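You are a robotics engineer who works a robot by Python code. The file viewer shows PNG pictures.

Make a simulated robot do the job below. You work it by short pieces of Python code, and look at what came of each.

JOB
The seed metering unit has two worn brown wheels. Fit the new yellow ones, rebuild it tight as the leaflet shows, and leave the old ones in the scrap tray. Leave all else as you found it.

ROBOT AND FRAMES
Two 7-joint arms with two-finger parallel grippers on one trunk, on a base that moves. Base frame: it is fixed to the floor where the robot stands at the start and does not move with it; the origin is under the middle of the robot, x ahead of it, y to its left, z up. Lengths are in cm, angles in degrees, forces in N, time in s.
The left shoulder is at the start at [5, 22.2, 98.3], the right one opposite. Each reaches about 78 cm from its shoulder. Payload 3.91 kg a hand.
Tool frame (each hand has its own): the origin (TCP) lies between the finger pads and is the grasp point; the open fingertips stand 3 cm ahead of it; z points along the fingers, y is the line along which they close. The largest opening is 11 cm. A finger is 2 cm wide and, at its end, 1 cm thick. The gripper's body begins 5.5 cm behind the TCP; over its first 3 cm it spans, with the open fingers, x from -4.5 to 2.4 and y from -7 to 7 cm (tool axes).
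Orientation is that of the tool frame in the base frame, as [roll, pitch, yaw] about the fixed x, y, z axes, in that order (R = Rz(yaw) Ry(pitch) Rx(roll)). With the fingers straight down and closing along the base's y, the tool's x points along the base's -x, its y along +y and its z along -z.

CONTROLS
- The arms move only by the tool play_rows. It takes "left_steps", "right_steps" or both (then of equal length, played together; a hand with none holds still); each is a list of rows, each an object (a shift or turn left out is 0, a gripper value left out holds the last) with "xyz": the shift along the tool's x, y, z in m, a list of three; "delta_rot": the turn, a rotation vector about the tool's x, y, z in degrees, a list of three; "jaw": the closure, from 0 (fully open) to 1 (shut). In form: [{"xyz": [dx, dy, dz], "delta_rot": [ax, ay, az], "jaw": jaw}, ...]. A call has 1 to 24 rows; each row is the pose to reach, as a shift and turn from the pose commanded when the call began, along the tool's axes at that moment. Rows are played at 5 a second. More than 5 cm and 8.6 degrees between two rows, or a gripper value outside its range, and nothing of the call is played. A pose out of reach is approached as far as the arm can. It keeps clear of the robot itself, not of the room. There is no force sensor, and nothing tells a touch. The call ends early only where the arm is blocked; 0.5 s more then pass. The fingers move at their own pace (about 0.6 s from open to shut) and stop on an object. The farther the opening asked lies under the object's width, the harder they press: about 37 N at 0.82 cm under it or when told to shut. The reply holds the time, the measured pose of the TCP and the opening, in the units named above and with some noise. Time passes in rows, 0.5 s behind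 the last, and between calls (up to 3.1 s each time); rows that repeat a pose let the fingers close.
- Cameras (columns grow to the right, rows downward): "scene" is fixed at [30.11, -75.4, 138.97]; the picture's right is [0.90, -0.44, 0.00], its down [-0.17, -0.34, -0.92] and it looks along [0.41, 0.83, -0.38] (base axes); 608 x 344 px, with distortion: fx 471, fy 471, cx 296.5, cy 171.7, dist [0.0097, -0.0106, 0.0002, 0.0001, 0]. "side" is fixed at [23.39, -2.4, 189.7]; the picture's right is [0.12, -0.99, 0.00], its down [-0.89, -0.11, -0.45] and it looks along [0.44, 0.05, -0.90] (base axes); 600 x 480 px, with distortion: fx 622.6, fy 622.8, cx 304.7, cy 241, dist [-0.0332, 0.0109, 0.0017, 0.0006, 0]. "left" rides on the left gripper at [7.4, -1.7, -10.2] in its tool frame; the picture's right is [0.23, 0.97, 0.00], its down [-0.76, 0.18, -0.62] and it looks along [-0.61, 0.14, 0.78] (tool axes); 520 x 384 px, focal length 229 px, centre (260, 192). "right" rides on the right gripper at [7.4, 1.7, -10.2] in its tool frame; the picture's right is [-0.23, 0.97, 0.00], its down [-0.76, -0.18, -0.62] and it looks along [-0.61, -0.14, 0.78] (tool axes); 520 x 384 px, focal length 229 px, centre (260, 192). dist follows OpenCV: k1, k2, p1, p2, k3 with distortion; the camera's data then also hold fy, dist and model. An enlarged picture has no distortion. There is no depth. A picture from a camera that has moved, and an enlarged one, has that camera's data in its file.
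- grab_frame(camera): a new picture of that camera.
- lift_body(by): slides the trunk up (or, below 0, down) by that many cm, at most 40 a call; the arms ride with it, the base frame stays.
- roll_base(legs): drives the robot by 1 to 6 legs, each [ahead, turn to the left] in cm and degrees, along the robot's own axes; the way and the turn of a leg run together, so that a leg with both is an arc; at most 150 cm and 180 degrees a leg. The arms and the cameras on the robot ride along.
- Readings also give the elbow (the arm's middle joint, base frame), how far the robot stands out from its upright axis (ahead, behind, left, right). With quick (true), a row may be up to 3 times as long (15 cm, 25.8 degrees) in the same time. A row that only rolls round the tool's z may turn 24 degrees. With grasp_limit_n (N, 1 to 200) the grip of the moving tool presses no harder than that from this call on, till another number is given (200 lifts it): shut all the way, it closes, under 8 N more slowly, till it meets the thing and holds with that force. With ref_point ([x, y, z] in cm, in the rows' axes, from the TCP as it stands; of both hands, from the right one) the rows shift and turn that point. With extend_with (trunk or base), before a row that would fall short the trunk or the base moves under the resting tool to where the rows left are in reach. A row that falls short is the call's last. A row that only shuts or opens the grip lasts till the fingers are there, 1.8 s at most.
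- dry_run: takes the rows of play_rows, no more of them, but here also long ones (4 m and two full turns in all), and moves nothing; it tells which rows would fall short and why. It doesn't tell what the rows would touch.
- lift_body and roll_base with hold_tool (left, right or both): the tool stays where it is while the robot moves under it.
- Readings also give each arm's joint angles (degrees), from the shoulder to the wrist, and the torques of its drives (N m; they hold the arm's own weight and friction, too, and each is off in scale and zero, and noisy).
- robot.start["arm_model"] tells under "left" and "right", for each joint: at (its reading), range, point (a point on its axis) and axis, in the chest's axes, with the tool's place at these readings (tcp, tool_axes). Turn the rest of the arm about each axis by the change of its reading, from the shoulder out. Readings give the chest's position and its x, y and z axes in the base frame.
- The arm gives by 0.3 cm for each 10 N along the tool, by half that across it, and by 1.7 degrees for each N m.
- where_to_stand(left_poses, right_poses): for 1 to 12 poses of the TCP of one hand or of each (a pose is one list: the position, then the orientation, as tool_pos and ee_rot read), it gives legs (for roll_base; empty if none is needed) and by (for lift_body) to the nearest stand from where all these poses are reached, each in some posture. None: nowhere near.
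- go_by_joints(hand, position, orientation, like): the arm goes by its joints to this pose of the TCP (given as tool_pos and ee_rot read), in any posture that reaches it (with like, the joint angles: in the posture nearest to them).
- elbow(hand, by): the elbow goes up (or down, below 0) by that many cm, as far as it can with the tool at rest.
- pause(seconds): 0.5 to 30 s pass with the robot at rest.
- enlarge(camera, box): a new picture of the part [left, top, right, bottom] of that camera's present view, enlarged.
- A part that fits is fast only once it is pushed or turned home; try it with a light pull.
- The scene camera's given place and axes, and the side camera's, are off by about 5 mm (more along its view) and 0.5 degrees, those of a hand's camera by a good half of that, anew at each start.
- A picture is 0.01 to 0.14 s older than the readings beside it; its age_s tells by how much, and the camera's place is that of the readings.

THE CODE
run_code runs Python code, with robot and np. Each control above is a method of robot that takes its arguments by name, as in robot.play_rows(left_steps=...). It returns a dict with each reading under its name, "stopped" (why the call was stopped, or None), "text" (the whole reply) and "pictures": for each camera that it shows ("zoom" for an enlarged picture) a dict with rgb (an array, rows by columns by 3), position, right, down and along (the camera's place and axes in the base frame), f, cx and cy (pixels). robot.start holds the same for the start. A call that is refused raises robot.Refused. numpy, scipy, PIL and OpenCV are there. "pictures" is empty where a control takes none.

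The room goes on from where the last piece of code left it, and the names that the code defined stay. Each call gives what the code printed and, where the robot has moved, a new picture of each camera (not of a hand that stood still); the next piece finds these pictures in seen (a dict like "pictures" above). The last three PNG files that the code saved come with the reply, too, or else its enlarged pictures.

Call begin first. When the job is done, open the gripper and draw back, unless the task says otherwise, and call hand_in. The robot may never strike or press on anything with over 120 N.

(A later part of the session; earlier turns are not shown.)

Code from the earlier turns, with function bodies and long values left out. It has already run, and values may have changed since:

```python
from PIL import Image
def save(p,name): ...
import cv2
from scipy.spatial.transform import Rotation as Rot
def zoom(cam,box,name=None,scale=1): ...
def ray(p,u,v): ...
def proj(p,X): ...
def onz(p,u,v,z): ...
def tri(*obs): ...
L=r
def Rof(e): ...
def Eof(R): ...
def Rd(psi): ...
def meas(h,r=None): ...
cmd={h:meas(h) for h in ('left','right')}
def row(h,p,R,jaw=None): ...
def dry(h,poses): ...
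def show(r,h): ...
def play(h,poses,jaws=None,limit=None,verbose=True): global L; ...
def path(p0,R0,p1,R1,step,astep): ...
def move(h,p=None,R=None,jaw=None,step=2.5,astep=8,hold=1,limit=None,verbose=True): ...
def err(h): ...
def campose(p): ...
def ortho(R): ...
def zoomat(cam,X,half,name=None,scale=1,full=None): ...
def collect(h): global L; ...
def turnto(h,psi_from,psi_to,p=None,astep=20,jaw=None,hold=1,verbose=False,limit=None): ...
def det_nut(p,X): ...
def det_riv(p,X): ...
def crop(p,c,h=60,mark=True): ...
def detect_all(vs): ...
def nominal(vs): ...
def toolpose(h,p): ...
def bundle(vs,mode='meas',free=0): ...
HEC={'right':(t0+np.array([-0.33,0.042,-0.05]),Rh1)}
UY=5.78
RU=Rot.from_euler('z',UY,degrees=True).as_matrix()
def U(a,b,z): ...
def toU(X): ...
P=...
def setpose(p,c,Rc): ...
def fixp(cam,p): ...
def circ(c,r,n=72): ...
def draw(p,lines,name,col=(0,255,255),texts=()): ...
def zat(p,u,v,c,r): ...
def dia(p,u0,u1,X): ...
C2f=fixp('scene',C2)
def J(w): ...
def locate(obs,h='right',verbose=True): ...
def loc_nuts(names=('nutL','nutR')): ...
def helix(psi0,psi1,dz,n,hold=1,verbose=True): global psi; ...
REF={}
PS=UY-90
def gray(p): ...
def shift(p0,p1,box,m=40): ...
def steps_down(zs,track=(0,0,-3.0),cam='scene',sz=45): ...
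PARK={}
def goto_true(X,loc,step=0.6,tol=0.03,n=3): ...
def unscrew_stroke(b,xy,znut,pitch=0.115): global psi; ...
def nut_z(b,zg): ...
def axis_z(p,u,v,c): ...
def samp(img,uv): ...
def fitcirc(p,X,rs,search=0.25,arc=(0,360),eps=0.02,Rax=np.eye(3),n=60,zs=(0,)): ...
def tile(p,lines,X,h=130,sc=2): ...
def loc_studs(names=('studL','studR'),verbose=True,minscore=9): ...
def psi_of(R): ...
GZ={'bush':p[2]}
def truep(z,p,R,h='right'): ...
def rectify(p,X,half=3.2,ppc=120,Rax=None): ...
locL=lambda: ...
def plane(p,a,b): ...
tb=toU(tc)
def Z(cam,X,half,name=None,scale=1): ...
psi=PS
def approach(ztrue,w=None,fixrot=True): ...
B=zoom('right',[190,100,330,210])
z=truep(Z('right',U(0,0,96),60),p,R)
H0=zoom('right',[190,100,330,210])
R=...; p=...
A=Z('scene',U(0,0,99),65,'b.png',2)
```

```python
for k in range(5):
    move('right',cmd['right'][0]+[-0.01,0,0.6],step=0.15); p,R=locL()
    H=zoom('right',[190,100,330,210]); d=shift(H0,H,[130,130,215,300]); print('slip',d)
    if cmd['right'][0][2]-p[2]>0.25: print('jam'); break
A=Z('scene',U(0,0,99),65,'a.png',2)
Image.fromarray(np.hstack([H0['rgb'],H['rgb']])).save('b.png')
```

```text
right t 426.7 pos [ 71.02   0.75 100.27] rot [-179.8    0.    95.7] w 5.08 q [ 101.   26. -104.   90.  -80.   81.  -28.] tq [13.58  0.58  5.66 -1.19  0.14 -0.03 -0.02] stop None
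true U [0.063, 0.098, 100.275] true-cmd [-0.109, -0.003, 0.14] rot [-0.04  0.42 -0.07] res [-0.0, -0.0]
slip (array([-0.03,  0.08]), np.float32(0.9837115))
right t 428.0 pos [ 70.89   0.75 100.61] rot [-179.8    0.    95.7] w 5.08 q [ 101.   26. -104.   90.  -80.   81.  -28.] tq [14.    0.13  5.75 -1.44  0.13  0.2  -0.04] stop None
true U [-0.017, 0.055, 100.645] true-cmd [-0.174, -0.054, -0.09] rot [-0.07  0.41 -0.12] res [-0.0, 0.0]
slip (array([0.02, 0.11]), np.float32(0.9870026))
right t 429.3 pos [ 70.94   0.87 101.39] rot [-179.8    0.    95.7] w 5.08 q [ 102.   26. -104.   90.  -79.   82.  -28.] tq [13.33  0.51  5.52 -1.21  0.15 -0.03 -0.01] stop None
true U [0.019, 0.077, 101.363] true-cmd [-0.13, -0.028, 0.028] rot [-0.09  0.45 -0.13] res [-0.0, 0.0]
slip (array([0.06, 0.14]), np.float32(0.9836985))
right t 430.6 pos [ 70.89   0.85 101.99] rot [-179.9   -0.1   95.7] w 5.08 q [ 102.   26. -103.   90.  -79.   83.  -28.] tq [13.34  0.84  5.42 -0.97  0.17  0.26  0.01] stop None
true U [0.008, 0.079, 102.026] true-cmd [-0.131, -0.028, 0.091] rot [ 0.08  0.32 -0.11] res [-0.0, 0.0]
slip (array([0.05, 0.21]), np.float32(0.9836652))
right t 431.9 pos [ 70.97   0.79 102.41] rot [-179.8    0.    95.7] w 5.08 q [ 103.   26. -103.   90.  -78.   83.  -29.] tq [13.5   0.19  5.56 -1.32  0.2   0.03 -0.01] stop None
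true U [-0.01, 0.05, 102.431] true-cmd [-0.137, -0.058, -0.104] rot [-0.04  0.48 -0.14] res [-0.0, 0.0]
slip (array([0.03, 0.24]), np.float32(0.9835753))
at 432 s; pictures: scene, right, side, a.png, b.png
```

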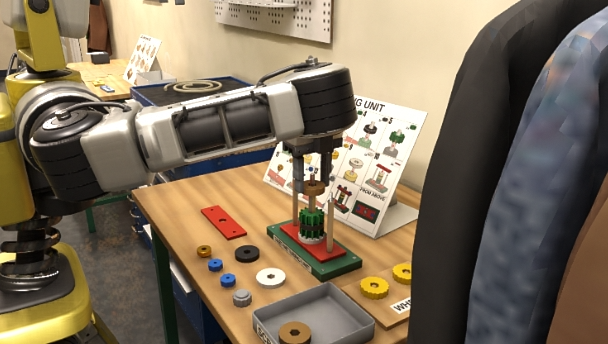

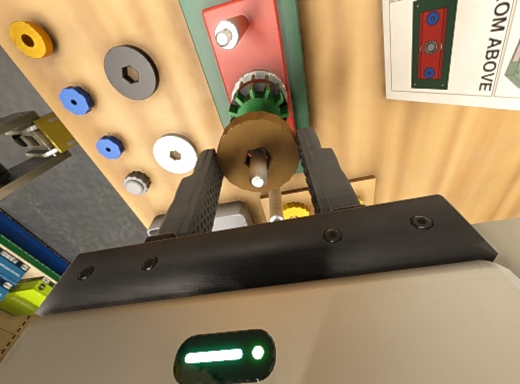

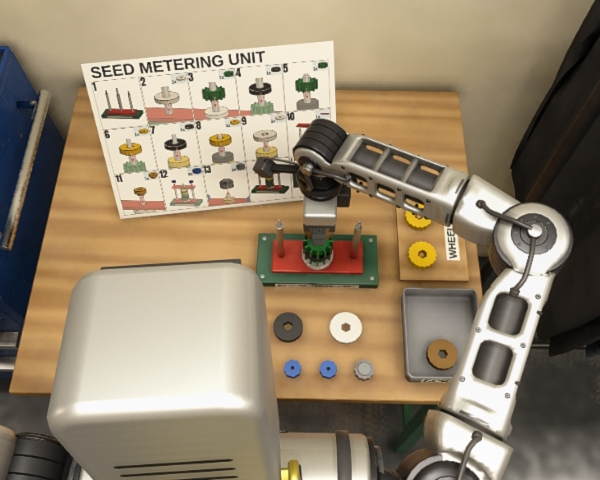

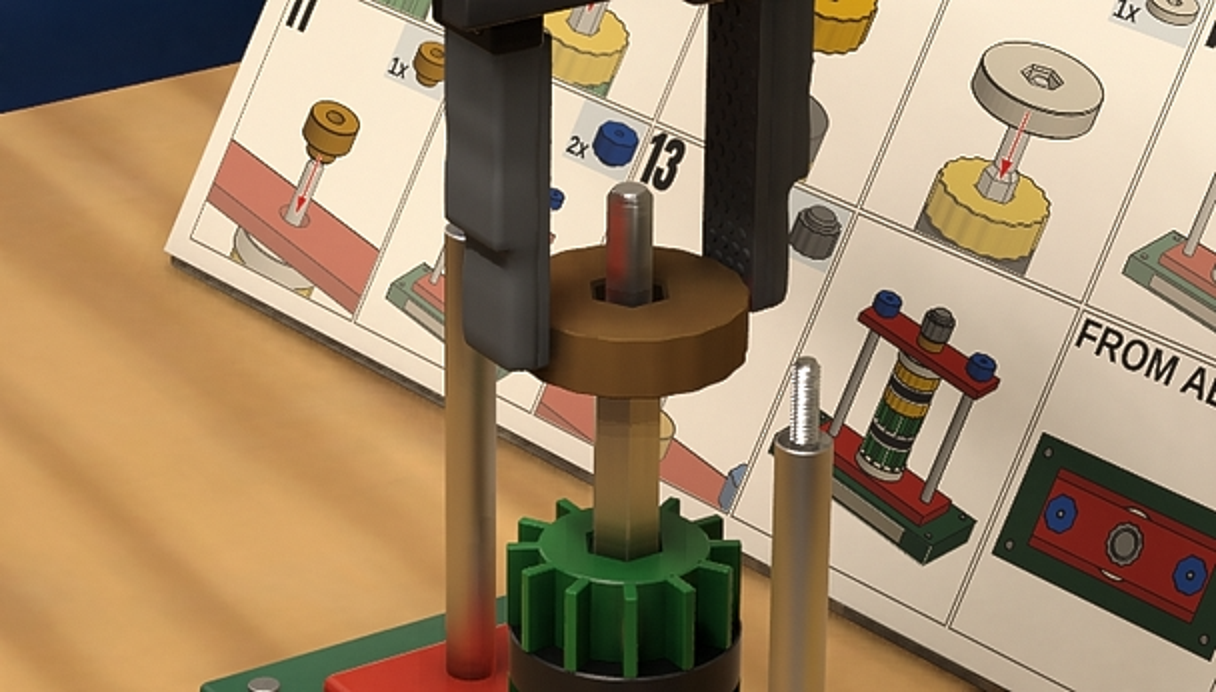

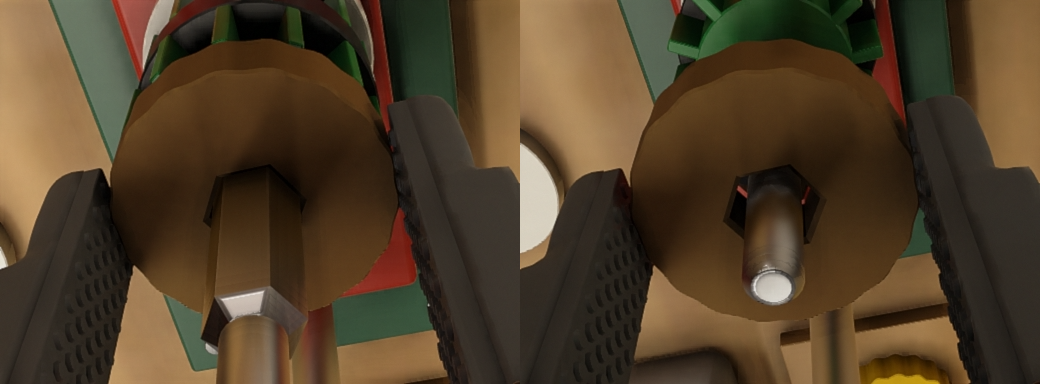

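```python
move('right',cmd['right'][0]+[-0.03,0,4.5],step=0.4,verbose=False)
move('right',U(0.17,0.07,109.5),step=1.2,verbose=False)
H=zoom('right',[190,100,330,210]); print(shift(H0,H,[130,130,215,300]))
move('right',None,Rd(psi),verbose=False)
turnto('right',psi,UY,p=U(tb[0]+3.2,tb[1],109.5)); psi=UY
move('right',U(tb[0]+3.2,tb[1],93),step=2,verbose=False); print(L['right_elbow'])
move('right',U(tb[0]+3.2,tb[1],89.5),step=0.6,hold=2)
a=steps_down([89.2,89.05,88.9,88.8],track=(0,0,-1.5),sz=60)
Image.fromarray(a['rgb']).save('a.png')
```

```text
(array([ 1.62, 16.12]), np.float32(0.80018985))
[43.98, -42.84, 118.83]
right t 442.9 pos [ 62.03 -21.8   89.59] rot [-179.9   -0.2 -174.2] w 5.04 q [  87.   71. -108.  117. -100.   72. -133.] tq [ 7.34  0.87  4.86  0.71  0.09 -0.06  0.03] stop None
cmd z 89.20 cmd down 0.30 seen down 0.253 side -0.003 q 0.94 read z 89.25 [ 7.31  0.28  4.79  0.52  0.12 -0.03  0.02]
cmd z 89.05 cmd down 0.45 seen down 0.387 side -0.009 q 0.98 read z 89.08 [ 7.49  0.32  4.88  0.63  0.15 -0.02  0.  ]
cmd z 88.90 cmd down 0.60 seen down 0.461 side -0.008 q 0.99 read z 88.95 [ 6.67  0.68  4.45  0.48  0.09 -0.19 -0.03]
cmd z 88.80 cmd down 0.70 seen down 0.476 side -0.005 q 1.00 read z 88.95 [ 5.98 -0.14  3.87  0.31  0.19 -0.11 -0.01]
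at 445 s; pictures: scene, right, side, a.png
```

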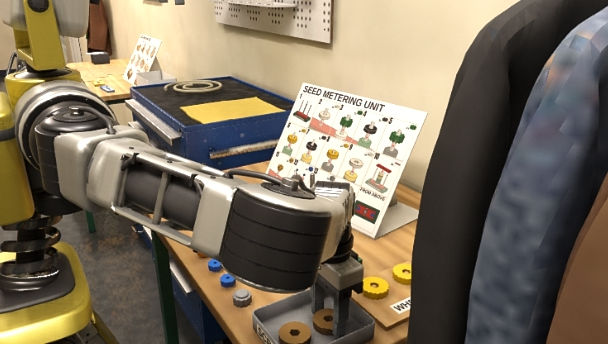

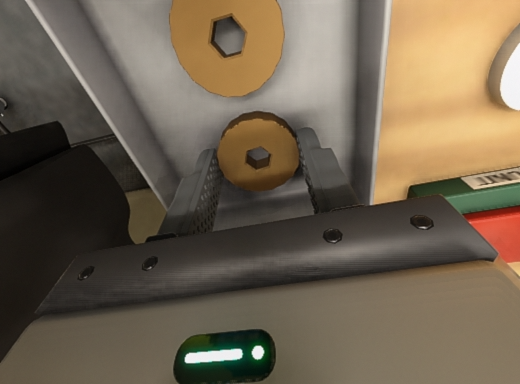

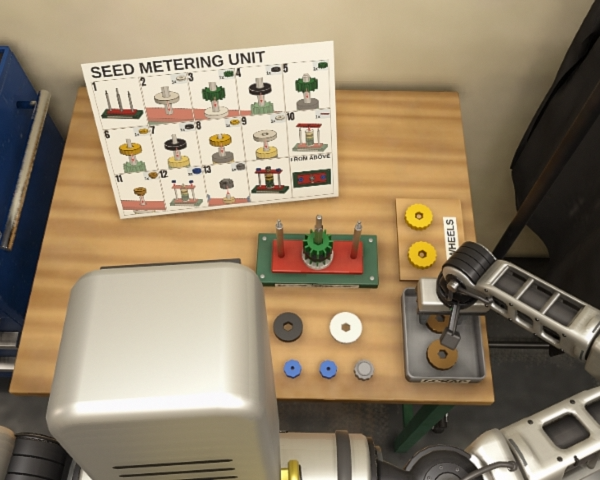

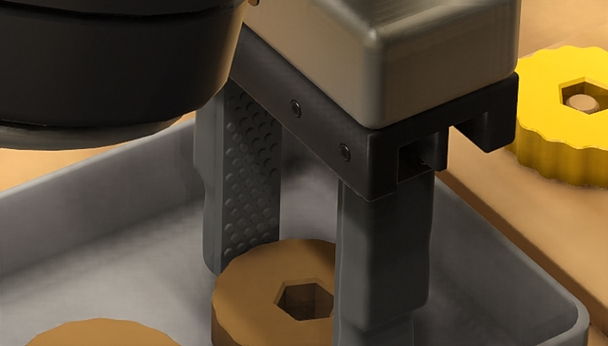

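```python
H2=zoom('right',[190,100,330,210])
Image.fromarray(np.hstack([H0['rgb'],H['rgb'],H2['rgb']])).point(lambda v:min(255,int(255*(v/255)**0.7))).save('b.png')
move('right',U(tb[0]+3.2,tb[1],88.88),verbose=False)
move('right',jaw=J(6.3),hold=4,verbose=False)
move('right',U(tb[0]+3.2,tb[1],95),step=1.2,verbose=False)
B=zoom('right',[130,0,390,200],'a.png',1.5)
A=Z('scene',U(0,0,100.5),25,'c.png',2)
```

```text
at 449 s; pictures: scene, right, side, b.png, a.png, c.png
```

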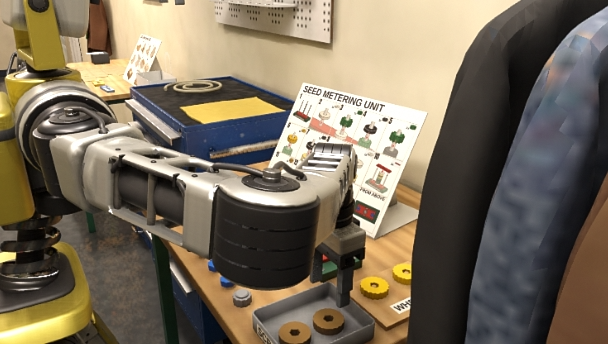

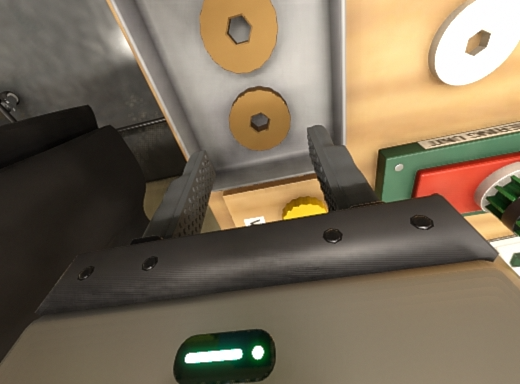

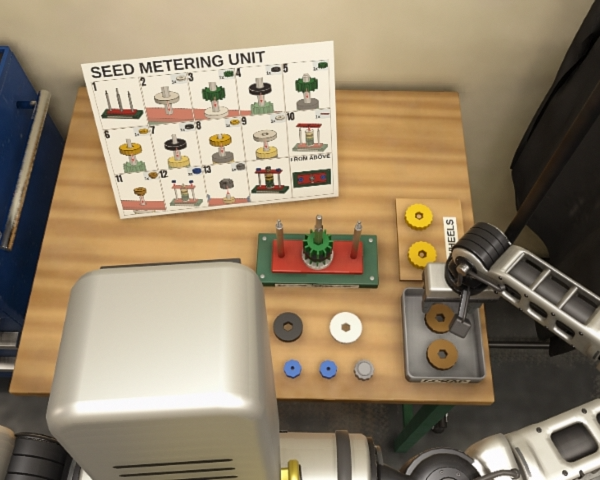

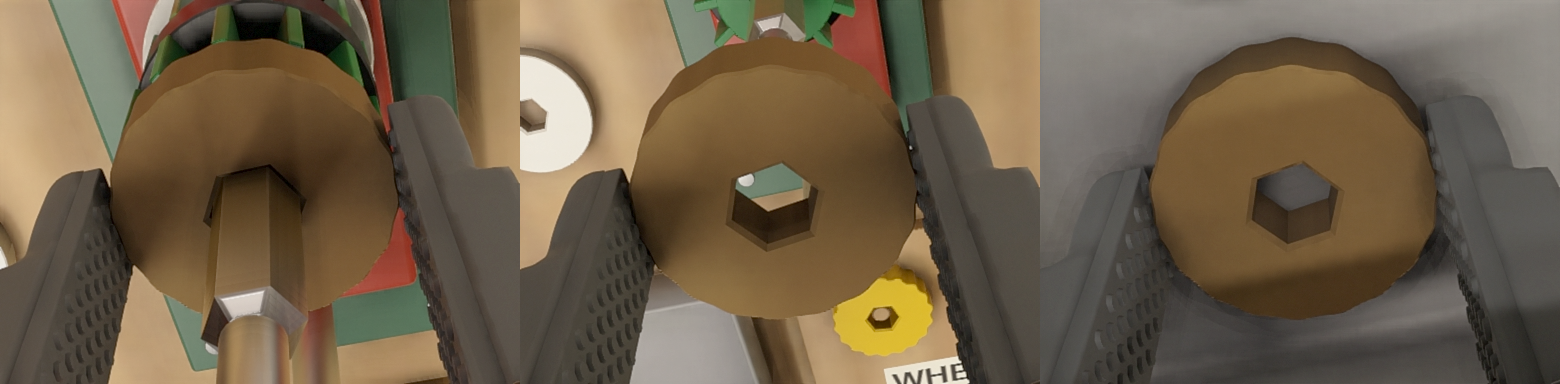

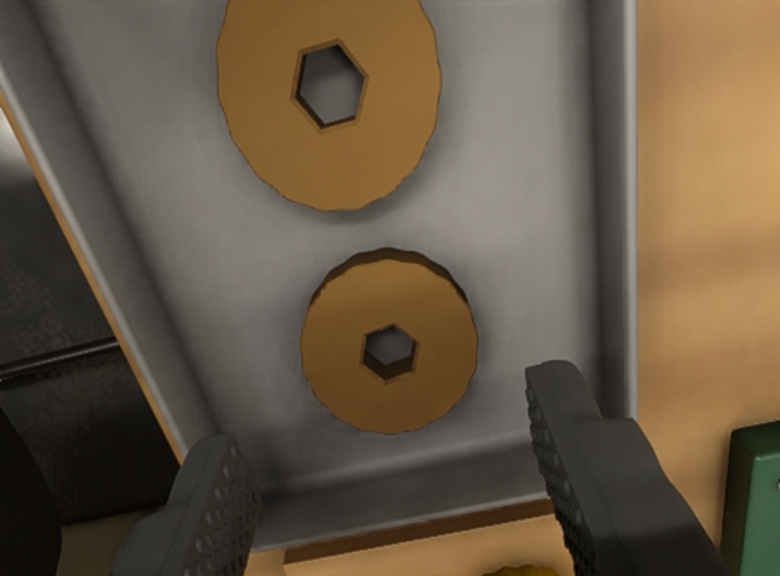

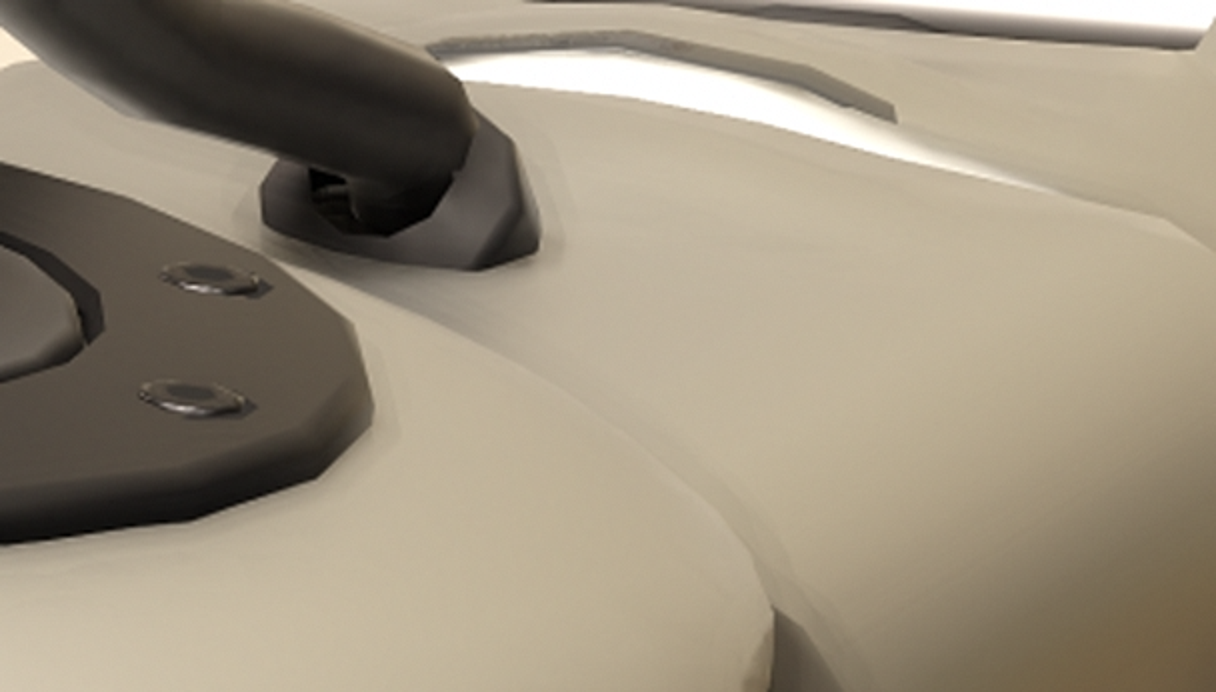

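```python
def hexpts(c,af,ang,Rax=np.eye(3)):
    a=np.radians(ang+60*np.arange(7)); r=af/2/np.cos(np.pi/6)
    V=np.stack([r*np.cos(a),r*np.sin(a),0*a],1)
    pts=np.concatenate([V[i]+(V[i+1]-V[i])*np.linspace(0,1,10,endpoint=False)[:,None] for i in range(6)]+[V[:1]])
    return np.array(c)+pts@Rax.T
def fithex(p,X,afs=(1.63,),search=0.3,Rax=np.eye(3),eps=0.025,angs=np.arange(-30,30,3.0),edges=range(6)):
    img=cv2.GaussianBlur(p['rgb'].astype(np.float32),(0,0),0.8); X=np.array(X,float)
    t=np.linspace(-0.4,0.4,9)
    def geom(ang,af):
        a=np.radians(ang+30+60*np.array(list(edges))); N=np.stack([np.cos(a),np.sin(a),0*a],1); T=np.stack([-np.sin(a),np.cos(a),0*a],1)
        side=af/np.sqrt(3)
        Pn=(N[:,None]*af/2+T[:,None]*t[None,:,None]*side).reshape(-1,3); Nn=np.repeat(N,len(t),0)
        return Pn@Rax.T,Nn@Rax.T
    def score(C,ang,af):
        Pn,Nn=geom(ang,af)
        o=samp(img,proj(p,C[:,None]+Pn+Nn*eps)); i=samp(img,proj(p,C[:,None]+Pn-Nn*eps))
        return np.sqrt(np.linalg.norm(o-i,axis=-1)).mean(1)
    def grid(s,st):
        g=np.arange(-s,s+1e-9,st); return np.stack(list(np.meshgrid(g,g))+[np.zeros((len(g),len(g)))],-1).reshape(-1,3)@Rax.T
    best=(-1,); G=grid(search,0.03)
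    for af in afs:
        for ang in angs:
            s=score(X+G,ang,af); k=np.argmax(s)
            if s[k]>best[0]: best=(s[k],X+G[k],ang,af)
    for st,da,df in ((0.01,1.0,0.015),(0.004,0.25,0.006)):
        _,C0,a0,f0=best; G=grid(3*st,st)
        for af in f0+df*np.arange(-2,3):
            for ang in a0+da*np.arange(-3,4):
                s=score(C0+G,ang,af); k=np.argmax(s)
                if s[k]>best[0]: best=(s[k],C0+G[k],ang,af)
    return best[1],best[2],best[3],best[0]
# "hand frame": tool frame turned to be z-up, axes equal to the unit's (a,b) when the hand is at PS
RT=Rd(PS).T@RU      # columns: a,b,z expressed in tool axes
def inhand(z):
    t,Rh=HEC['right']; return setpose(z,RT.T@t,RT.T@Rh)
T=[]
for nm,z,zt in [('br1',H,-2.19),('br1 tray',H2,-2.19),('black',REF['black'],-2.55),('washer',REF['washer'],-2.2)]:
    q=inhand(z); c,ang,af,s=fithex(q,[0,0,zt],afs=(1.58,1.63,1.68)); print(nm,c,ang,af,s); T.append(tile(q,[hexpts(c,af,ang)],c,h=160))
Image.fromarray(np.hstack(T)).save('b.png')
Y=[np.array([73.83,-18.24,87.3]),np.array([81.69,-17.31,87.3])]
move('right',U(tb[0]+3.2,tb[1],100),step=2,jaw=J(7),verbose=False)
move('right',np.r_[Y[0][:2]+[0.15,0.08],100],step=2,verbose=False)
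move('right',np.r_[Y[0][:2]+[0.15,0.08],94],step=1.5,hold=2); print(L['right_elbow'])
z=Z('right',Y[0],50,'a.png',1.6)
```

```text
br1 [-0.01 -0.08 -2.19] 8.5 1.6059999999999999 5.605979
br1 tray [ 0.01 -0.06 -2.19] 7.75 1.6449999999999998 4.0094976
black [-0.03  0.11 -2.55] 0.5 1.5650000000000002 5.9161468
washer [-0.01 -0.04 -2.2 ] 0.0 1.604 6.756185
right t 453.0 pos [ 73.73 -18.25  94.1 ] rot [ 180.    -0.2 -174.3] w 7.02 q [  92.   52. -103.   90.  -89.   78. -142.] tq [11.95  0.48  5.48 -0.01  0.13 -0.01  0.02] stop None
[51.99, -36.39, 118.97]
at 453 s; pictures: scene, right, side, b.png, a.png
```

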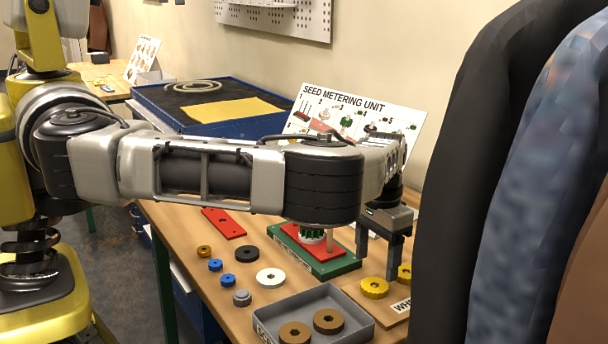

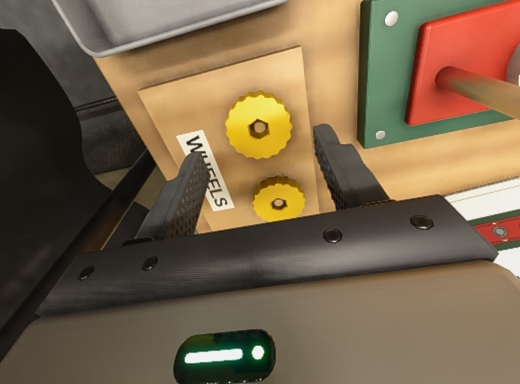

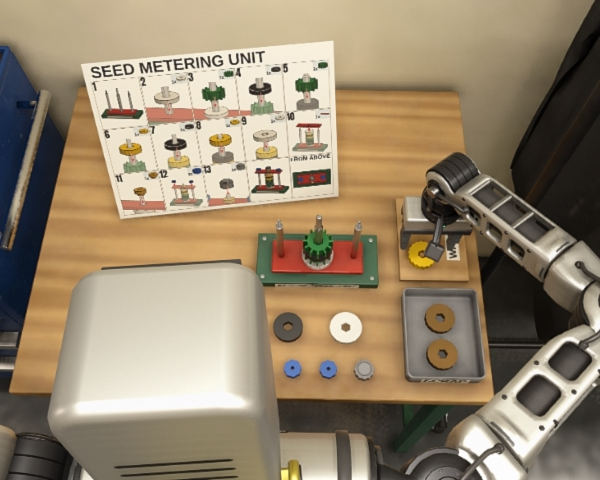

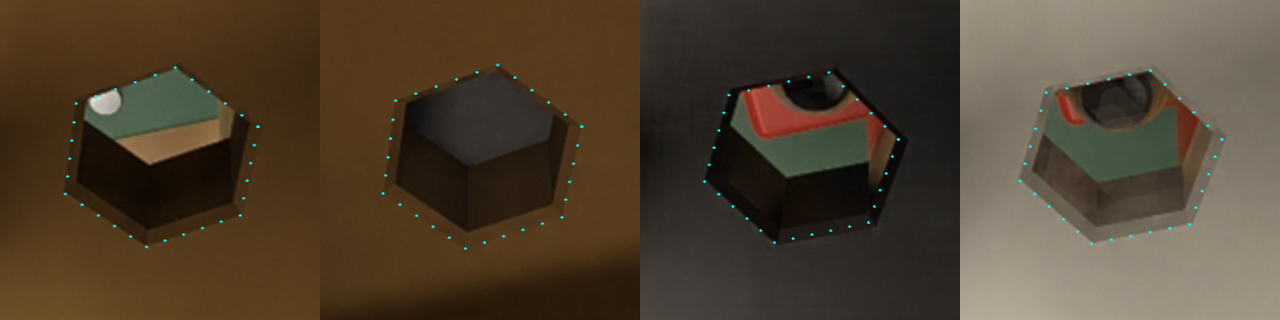

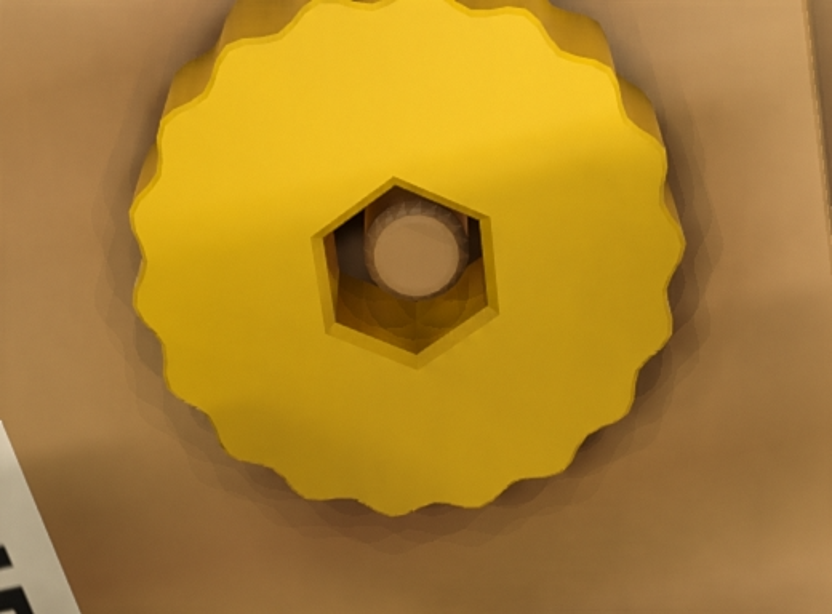

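```python
def loc_riv(verbose=True):
    obs=[]; full=robot.grab_frame(camera='right')['pictures']['right']
    for f in ('rivFL','rivFR','rivBR','rivBL'):
        X=P[f]
        if (X-full['position'])@full['along']<1: continue
        z=zoomat('right',X,44,full=full)
        if z is None: continue
        c=det_riv(z,X+(np.array(z['position'])-fixp('right',z)['position']))
        if c is None:
            zz=fixp('right',z); cc,r,s=fitcirc(zz,X,0.36,search=0.3)
            if s>9: c=proj(zz,cc)
        if c is not None: obs.append((z,c,X))
    if verbose: print(len(obs),'rivets')
    return locate(obs,verbose=verbose)
p,R=loc_riv()
z=truep(Z('right',Y[0],70),p,R)
Sy=Z('side',Y[0],50)
for zt in (87.2,87.3,87.4):
    c,ang,af,s=fithex(z,np.r_[Y[0][:2],zt],afs=(1.6,1.65),Rax=RU); c2,ang2,af2,s2=fithex(C2f,np.r_[Y[0][:2],zt],afs=(1.6,1.65),Rax=RU)
    print(zt,c,ang,af,s,'| scene',c2,ang2,af2,s2)
Image.fromarray(rectify(z,c)).save('a.png')
print(zat(C2f,904,357,c,2.5),zat(C2f,904,397,c,2.5))
```

```text
2 rivets
true U [1.019, -19.15, 94.02] true-cmd [-0.158, -0.11, 0.02] rot [-0.04  0.14 -0.05] res [0.001, 0.002, -0.001, -0.002]
87.2 [ 73.91 -18.19  87.2 ] -6.5 1.558 7.1571293 | scene [ 73.89 -18.12  87.2 ] -6.75 1.558 6.5263906
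87.3 [ 73.88 -18.18  87.3 ] -6.5 1.558 7.022571 | scene [ 73.87 -18.13  87.3 ] -7.25 1.558 6.2204833
87.4 [ 73.86 -18.24  87.4 ] -6.75 1.656 6.206775 | scene [ 73.79 -18.23  87.4 ] -8.25 1.558 6.1363826
87.29837070382013 86.01854303313839
at 453 s; pictures: a.png
```

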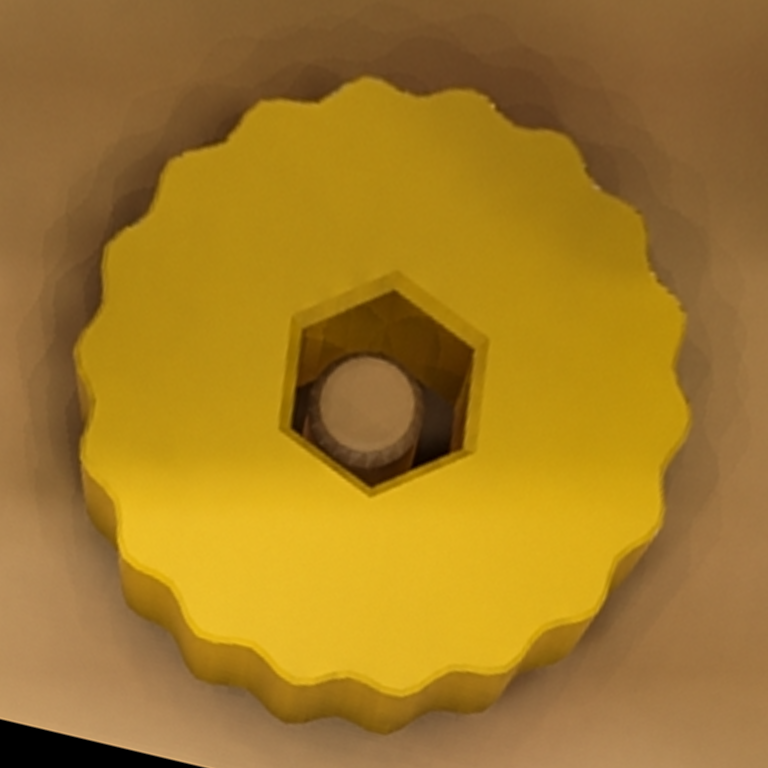

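```python
Yc=np.array([73.86,-18.22,87.38])
psi=UY-6.5+97.5-90
off=p-cmd['right'][0]
move('right',np.r_[Yc[:2]-off[:2],91],Rd(psi),jaw=J(6.6),step=0.8,hold=2,verbose=False); p,R=loc_riv()
move('right',cmd['right'][0]+np.r_[Yc[:2],89.48]-p,step=0.4,hold=2,verbose=False); p,R=loc_riv(); print(p)
q=inhand(zoom('right',[190,100,330,210])); print(fithex(q,[0,0,87.38-p[2]],afs=(1.6,1.65),angs=np.arange(0,45,3.)))
move('right',jaw=J(5.6),hold=1,verbose=False)
move('right',jaw=1,hold=6,limit=200); p,R=loc_riv(); GZ['y1']=p[2]
def held(zt,angs=np.arange(-30,30,3.),name=None,afs=(1.6,1.65)):
    z=zoom('right',[190,100,330,210]); q=inhand(z)
    c,ang,af,s=fithex(q,[0,0,zt],afs=afs,angs=angs); print('held hex',c.round(3).tolist(),'ang',ang,'af %.3f score %.1f'%(af,s),'w',L['right_width'])
    if name: Image.fromarray(np.hstack([tile(q,[hexpts(c,af,ang)],c,h=192),z['rgb']])).save(name)
    return c,ang,af
zt=87.38-p[2]
held(zt,np.arange(0,45,3.))
move('right',cmd['right'][0]+[0,0,2.0],step=0.25,hold=5)
c,ang,af=held(zt,np.arange(0,45,3.),'a.png')
A=Z('scene',Yc+[0,0,1.5],50,'b.png',1.5)
```

```text
2 rivets
true U [1.038, -19.056, 91.075] true-cmd [-0.186, -0.064, 0.075] rot [-0.06  0.07 -0.03] res [0.001, 0.0, -0.001, -0.0]
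2 rivets
true U [1.074, -19.183, 89.481] true-cmd [-0.166, -0.141, 0.076] rot [-0.03  0.07 -0.04] res [0.0, -0.001, -0.0, 0.001]
[ 73.88 -18.3   89.48]
(array([ 0.06, -0.02, -2.1 ]), np.float64(22.0), np.float64(1.626), np.float32(5.8979225))
right t 458.2 pos [ 73.98 -18.14  89.48] rot [ 180.    -0.1 -173.2] w 5.03 q [  86.   50. -104.   88.  -92.   73. -143.] tq [11.84  0.6   5.3  -0.12  0.15  0.   -0.01] stop None
2 rivets
true U [1.066, -19.179, 89.48] true-cmd [-0.174, -0.139, 0.076] rot [-0.02  0.06 -0.03] res [-0.0, -0.001, 0.0, 0.001]
held hex [0.004, -0.034, -2.1] ang 22.5 af 1.626 score 5.9 w 5.03
right t 460.9 pos [ 73.85 -18.25  91.54] rot [ 180.    -0.1 -173.2] w 5.03 q [  88.   51. -103.   89.  -91.   76. -143.] tq [11.57  0.02  5.43 -0.2   0.16  0.01  0.  ] stop None
held hex [0.004, -0.03, -2.1] ang 22.0 af 1.629 score 5.3 w 5.03
at 461 s; pictures: scene, right, side, a.png, b.png
```

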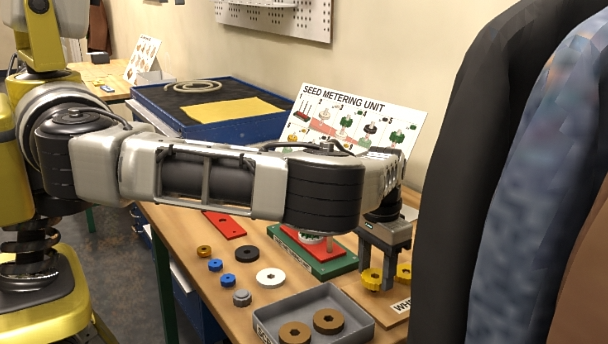

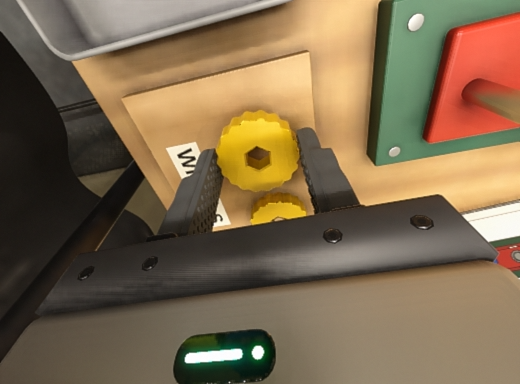

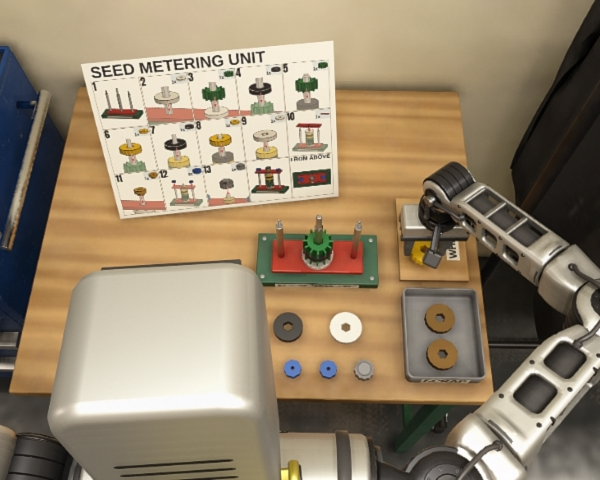

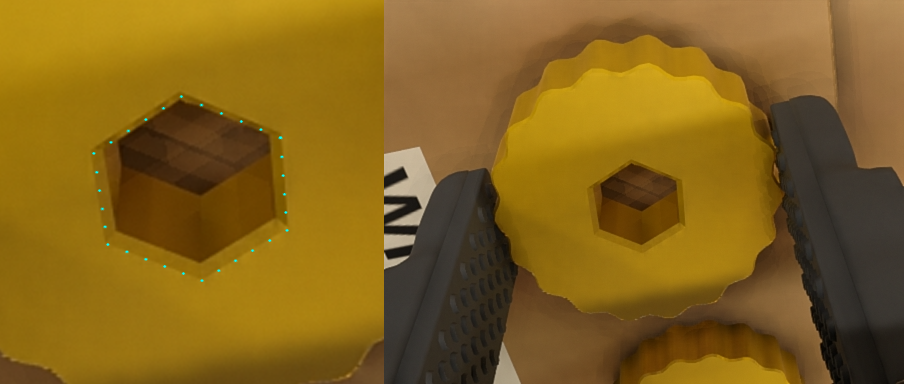

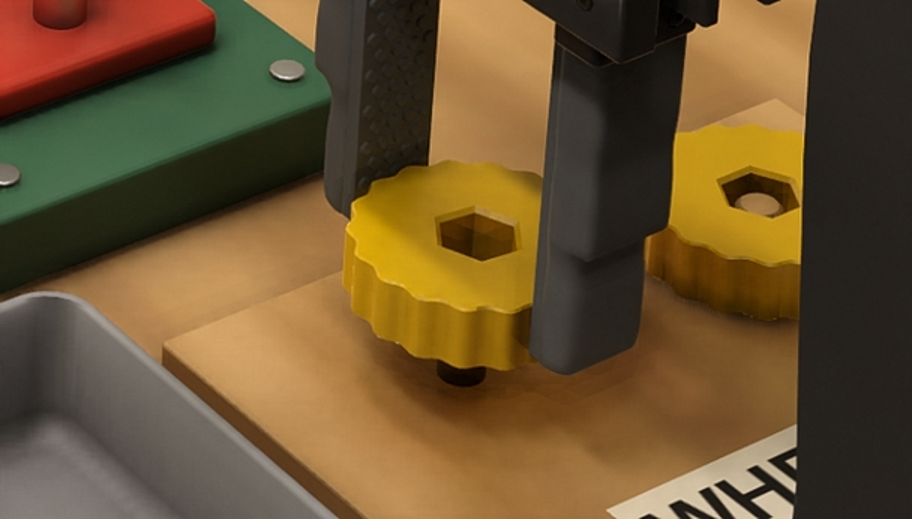

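```python
def Rz(d): return Rot.from_euler('z',d,degrees=True).as_matrix()
def align(z,c,ang,step=0.3,loc=None,base=(0,0),gain=1.0):
    """measure, then command the tool so that the held centre c (hand frame) is on the axis at tool height z"""
    p,R=(loc or locL)()
    Rw=Rd(PS-ang)
    Xw=U(base[0],base[1],z)-(Rw@RT@np.array([c[0],c[1],0]))
    off=p-cmd['right'][0]
    Rn=Rw@R.T@cmd['right'][1]
    tgt=Xw-off*np.array([1,1,0.0])-np.array([0,0,ZOFF])
    move('right',tgt,Rn,step=step,hold=2,verbose=False)
    return report(c,ang,loc,base)
def report(c,ang,loc=None,base=(0,0)):
    p,R=(loc or (lambda:loc_studs(('studL',),verbose=False)))()
    e=toU(p+R@RT@np.array([c[0],c[1],-3.0]))-np.array([base[0],base[1],0])
    print('tool z %.2f (cmd %.2f) part offset %.3f %.3f'%(p[2],cmd['right'][0][2],e[0],e[1]),'rot err',Rot.from_matrix(R@Rd(PS-ang).T).as_rotvec(degrees=True),'tq',np.array(L['right_joint torques']))
    return p,R,e
ZOFF=0.03
locL=lambda:loc_studs(('studL',),verbose=False)
move('right',np.r_[cmd['right'][0][:2],109],step=2,verbose=False)
turnto('right',psi,PS-22.3,p=U(0.17,0.07,109)); psi=PS-22.3
move('right',U(0.17,0.07,107.2),step=0.7,hold=2,verbose=False)
c,ang,af=held(zt,np.arange(0,45,3.)); loc_studs()
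align(107.0,c,22.3)
A=Z('scene',U(0,0,102),50,'a.png',2)
B=zoom('right',[150,0,370,220],'b.png',2)
```

```text
held hex [-0.004, -0.03, -2.1] ang 22.5 af 1.624 score 7.3 w 5.03
true U [0.035, 0.023, 107.309] true-cmd [-0.13, -0.06, 0.109] rot [0.02 0.17 0.15] res [0.0, -0.002, -0.0, 0.002]
tool z 106.98 (cmd 106.97) part offset 0.029 0.010 rot err [-0.1  -0.06 -0.22] tq [12.48  0.26  5.56 -1.88  0.21  0.06 -0.02]
at 469 s; pictures: scene, right, side, a.png, b.png
```

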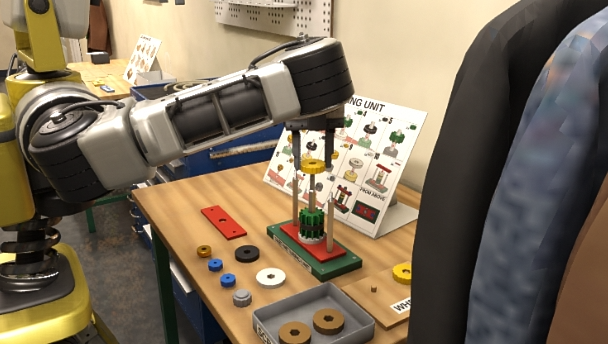

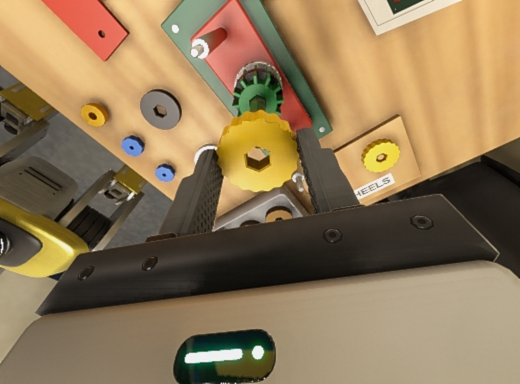

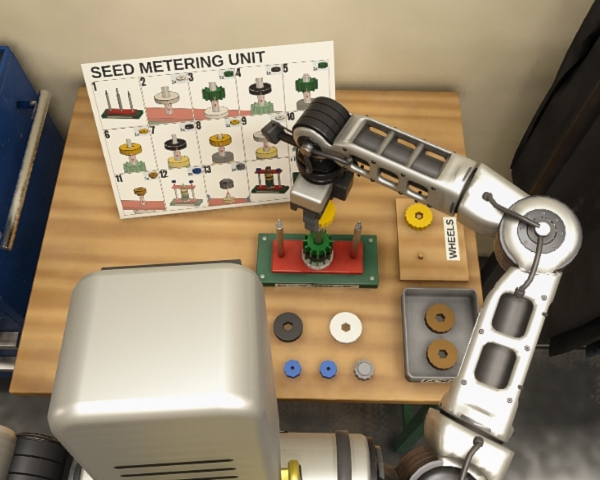

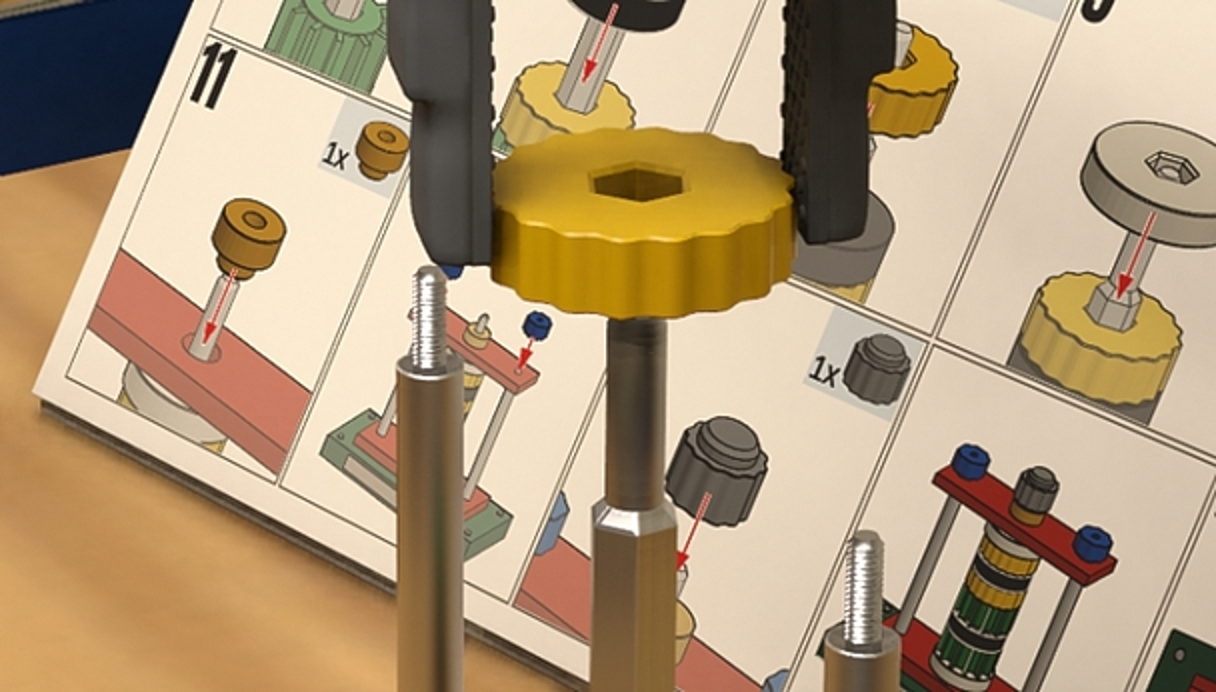

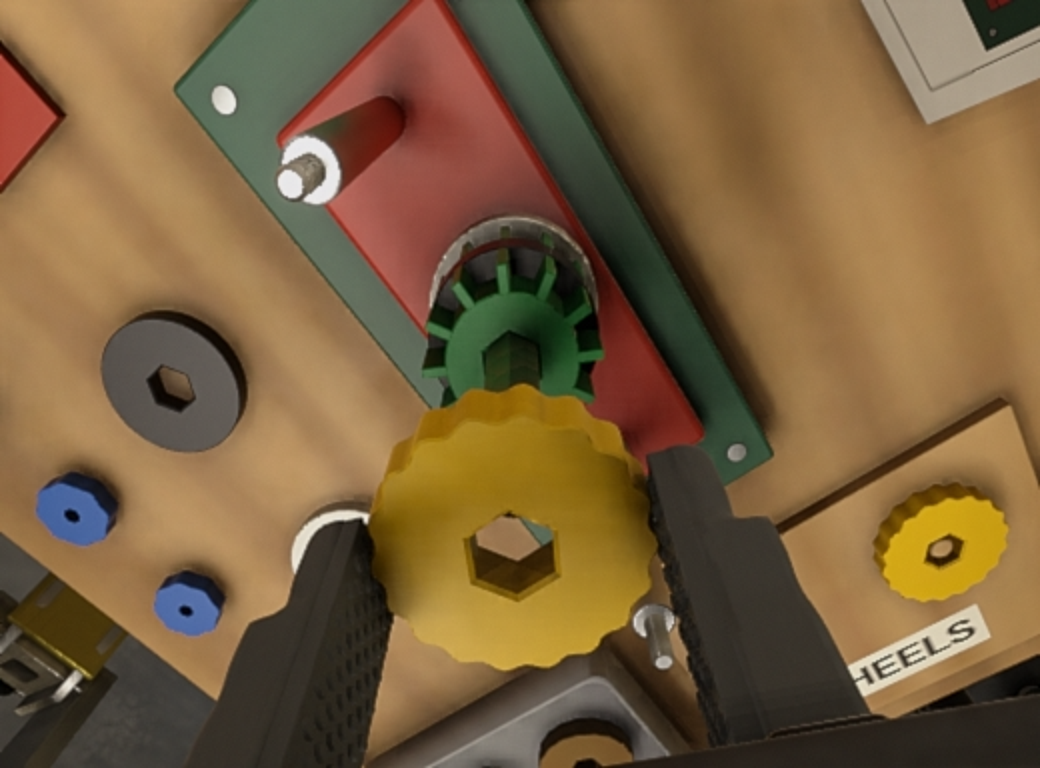

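```python
def feed(zs,c,ang,step=0.15,lim=0.28,loc=None,base=(0,0)):
    for z in zs:
        move('right',np.r_[cmd['right'][0][:2],z],step=step,hold=1,verbose=False)
        p,R,e=report(c,ang,loc,base)
        if p[2]-z>lim: print('BINDS'); return False
    return True
align(105.2,c,22.3,step=0.3)
align(103.1,c,22.3,step=0.35)
p,R,e=report(c,22.3)
if np.linalg.norm(e[:2])>0.05: align(103.0,c,22.3)
ok=feed([102.6,102.3,102.0,101.6],c,22.3)
A=Z('scene',U(0,0,99),50,'a.png',2)
B=zoom('right',[190,100,330,210],'b.png',1.5)
```

```text
tool z 105.10 (cmd 105.17) part offset -0.061 -0.025 rot err [-0.01  0.05 -0.11] tq [13.41 -0.2   5.45 -1.72  0.14  0.    0.  ]
tool z 103.03 (cmd 103.07) part offset 0.007 -0.026 rot err [-0.08  0.1  -0.09] tq [13.43  0.06  5.51 -1.31  0.14 -0.02  0.  ]
tool z 103.03 (cmd 103.07) part offset 0.007 -0.026 rot err [-0.08  0.1  -0.09] tq [13.43  0.06  5.51 -1.31  0.14 -0.02  0.  ]
tool z 102.62 (cmd 102.60) part offset 0.027 0.033 rot err [-0.1   0.06 -0.09] tq [13.02  0.65  5.38 -1.14  0.12 -0.11  0.01]
tool z 102.32 (cmd 102.30) part offset 0.003 -0.025 rot err [-0.07  0.1  -0.13] tq [12.51 -0.5   5.55 -1.71  0.12 -0.39 -0.04]
tool z 101.85 (cmd 102.00) part offset -0.057 0.007 rot err [-0.1   0.07 -0.09] tq [13.25  0.47  5.69 -1.17  0.06 -0.28  0.03]
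tool z 101.63 (cmd 101.60) part offset -0.022 0.001 rot err [-0.06  0.04 -0.11] tq [12.82 -0.05  5.36 -1.31  0.08 -0.1   0.01]
at 476 s; pictures: scene, right, side, a.png, b.png
```

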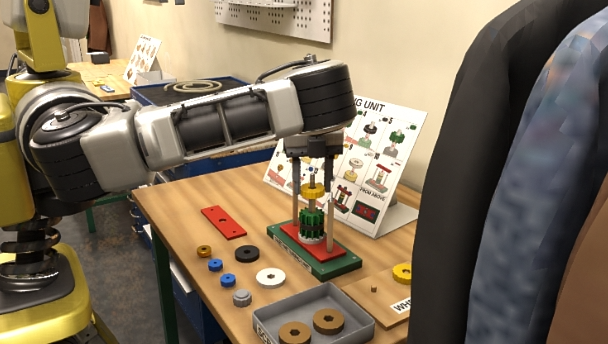

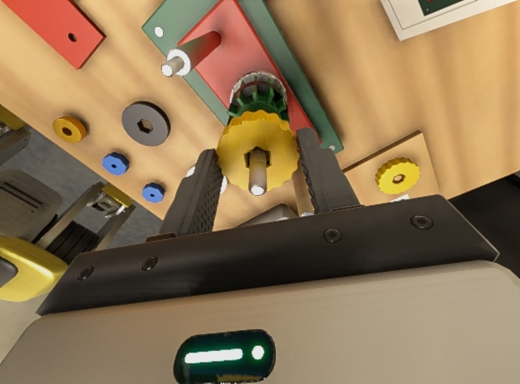

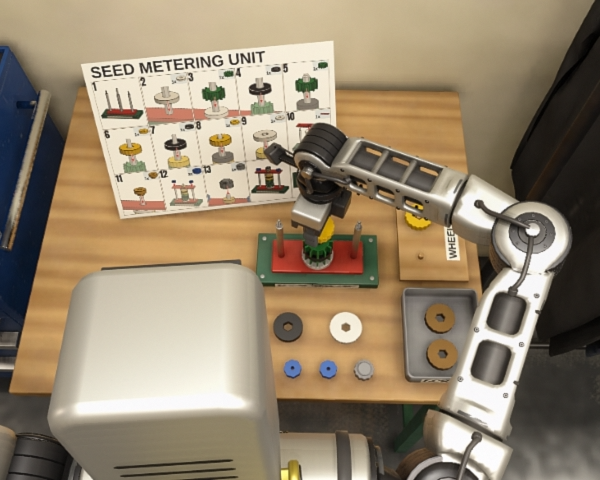

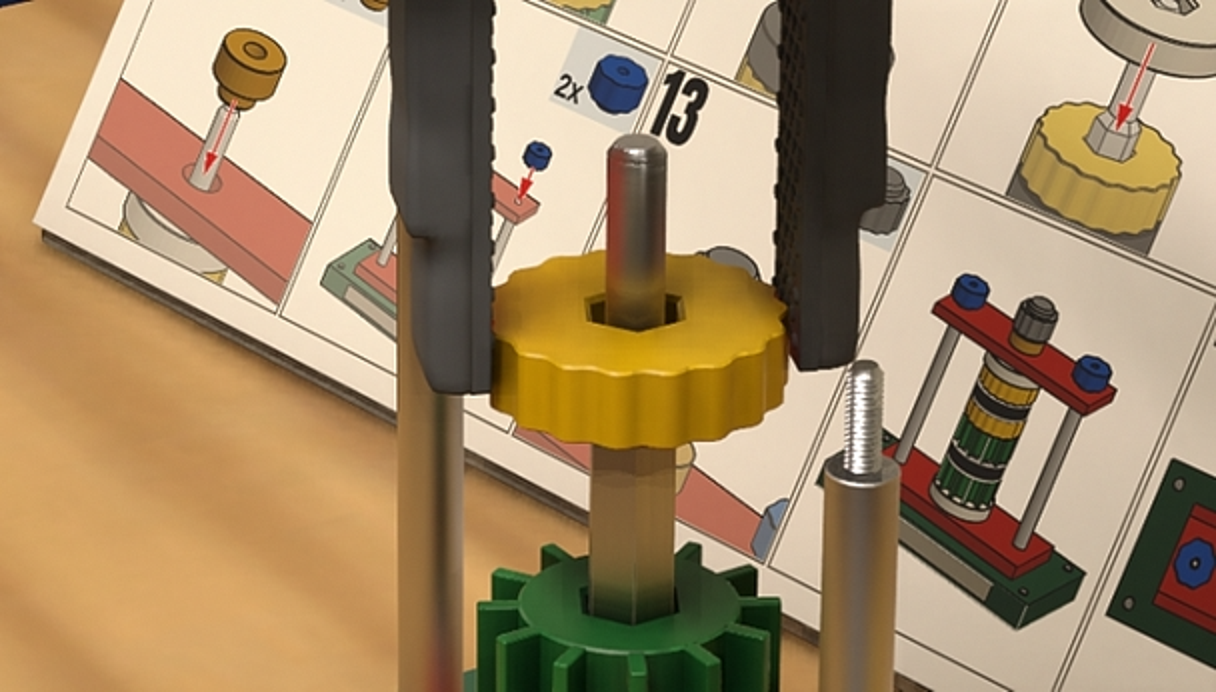

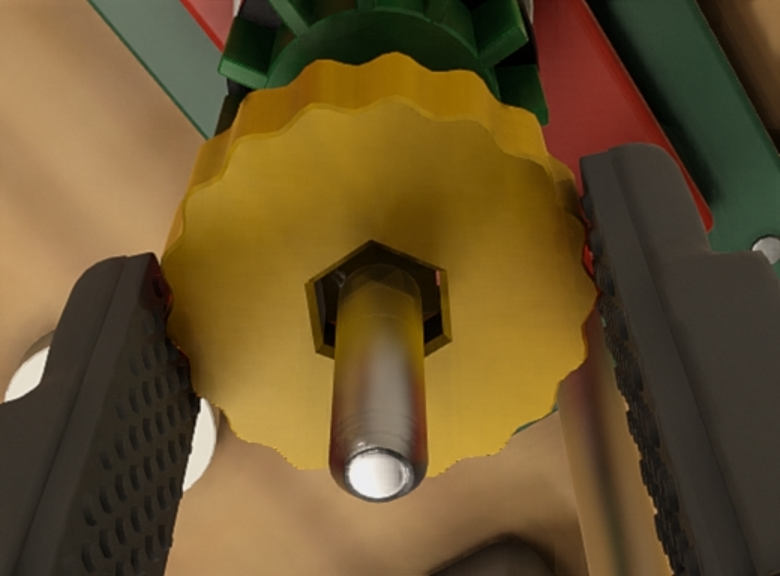

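```python
ok=feed([101.0,100.4,99.8,99.2,98.6,98.1,97.8,97.65,97.5],c,22.3)
A=Z('scene',U(0,0,96),50,None,2)
draw(A,[circ(U(0,0,95.57),2.56),circ(U(0,0,94.17),2.56)],'a.png')
```

```text
tool z 100.95 (cmd 101.00) part offset -0.051 0.006 rot err [-0.11  0.06 -0.14] tq [12.75  0.26  5.52 -0.95  0.14 -0.32  0.02]
tool z 100.43 (cmd 100.40) part offset -0.010 -0.006 rot err [-0.16  0.06 -0.1 ] tq [12.76 -0.62  5.62 -1.48  0.14 -0.42 -0.03]
tool z 99.82 (cmd 99.80) part offset -0.019 0.007 rot err [ 0.02  0.07 -0.13] tq [12.95 -0.09  5.41 -1.17  0.06 -0.11  0.02]
tool z 99.23 (cmd 99.20) part offset -0.091 0.008 rot err [-0.11  0.04 -0.09] tq [12.72 -0.08  5.38 -1.2   0.2  -0.13 -0.03]
tool z 98.57 (cmd 98.60) part offset -0.047 0.007 rot err [-0.05  0.04 -0.05] tq [12.99 -0.03  5.29 -1.07  0.07 -0.1   0.02]
tool z 98.16 (cmd 98.10) part offset -0.031 -0.023 rot err [-0.12  0.08 -0.12] tq [13.24 -0.44  5.64 -1.64 -0.13 -0.45  0.03]
tool z 97.90 (cmd 97.80) part offset -0.016 0.008 rot err [-0.02 -0.   -0.08] tq [13.02 -0.09  5.39 -1.2   0.02 -0.19  0.03]
tool z 97.72 (cmd 97.65) part offset -0.000 -0.004 rot err [-0.03  0.05 -0.08] tq [12.76 -0.3   5.24 -1.17  0.04 -0.13  0.01]
tool z 97.69 (cmd 97.50) part offset 0.013 -0.008 rot err [-0.03 -0.01 -0.07] tq [12.1   0.09  4.76 -1.    0.16 -0.06 -0.01]
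at 484 s; pictures: scene, right, side, a.png
```

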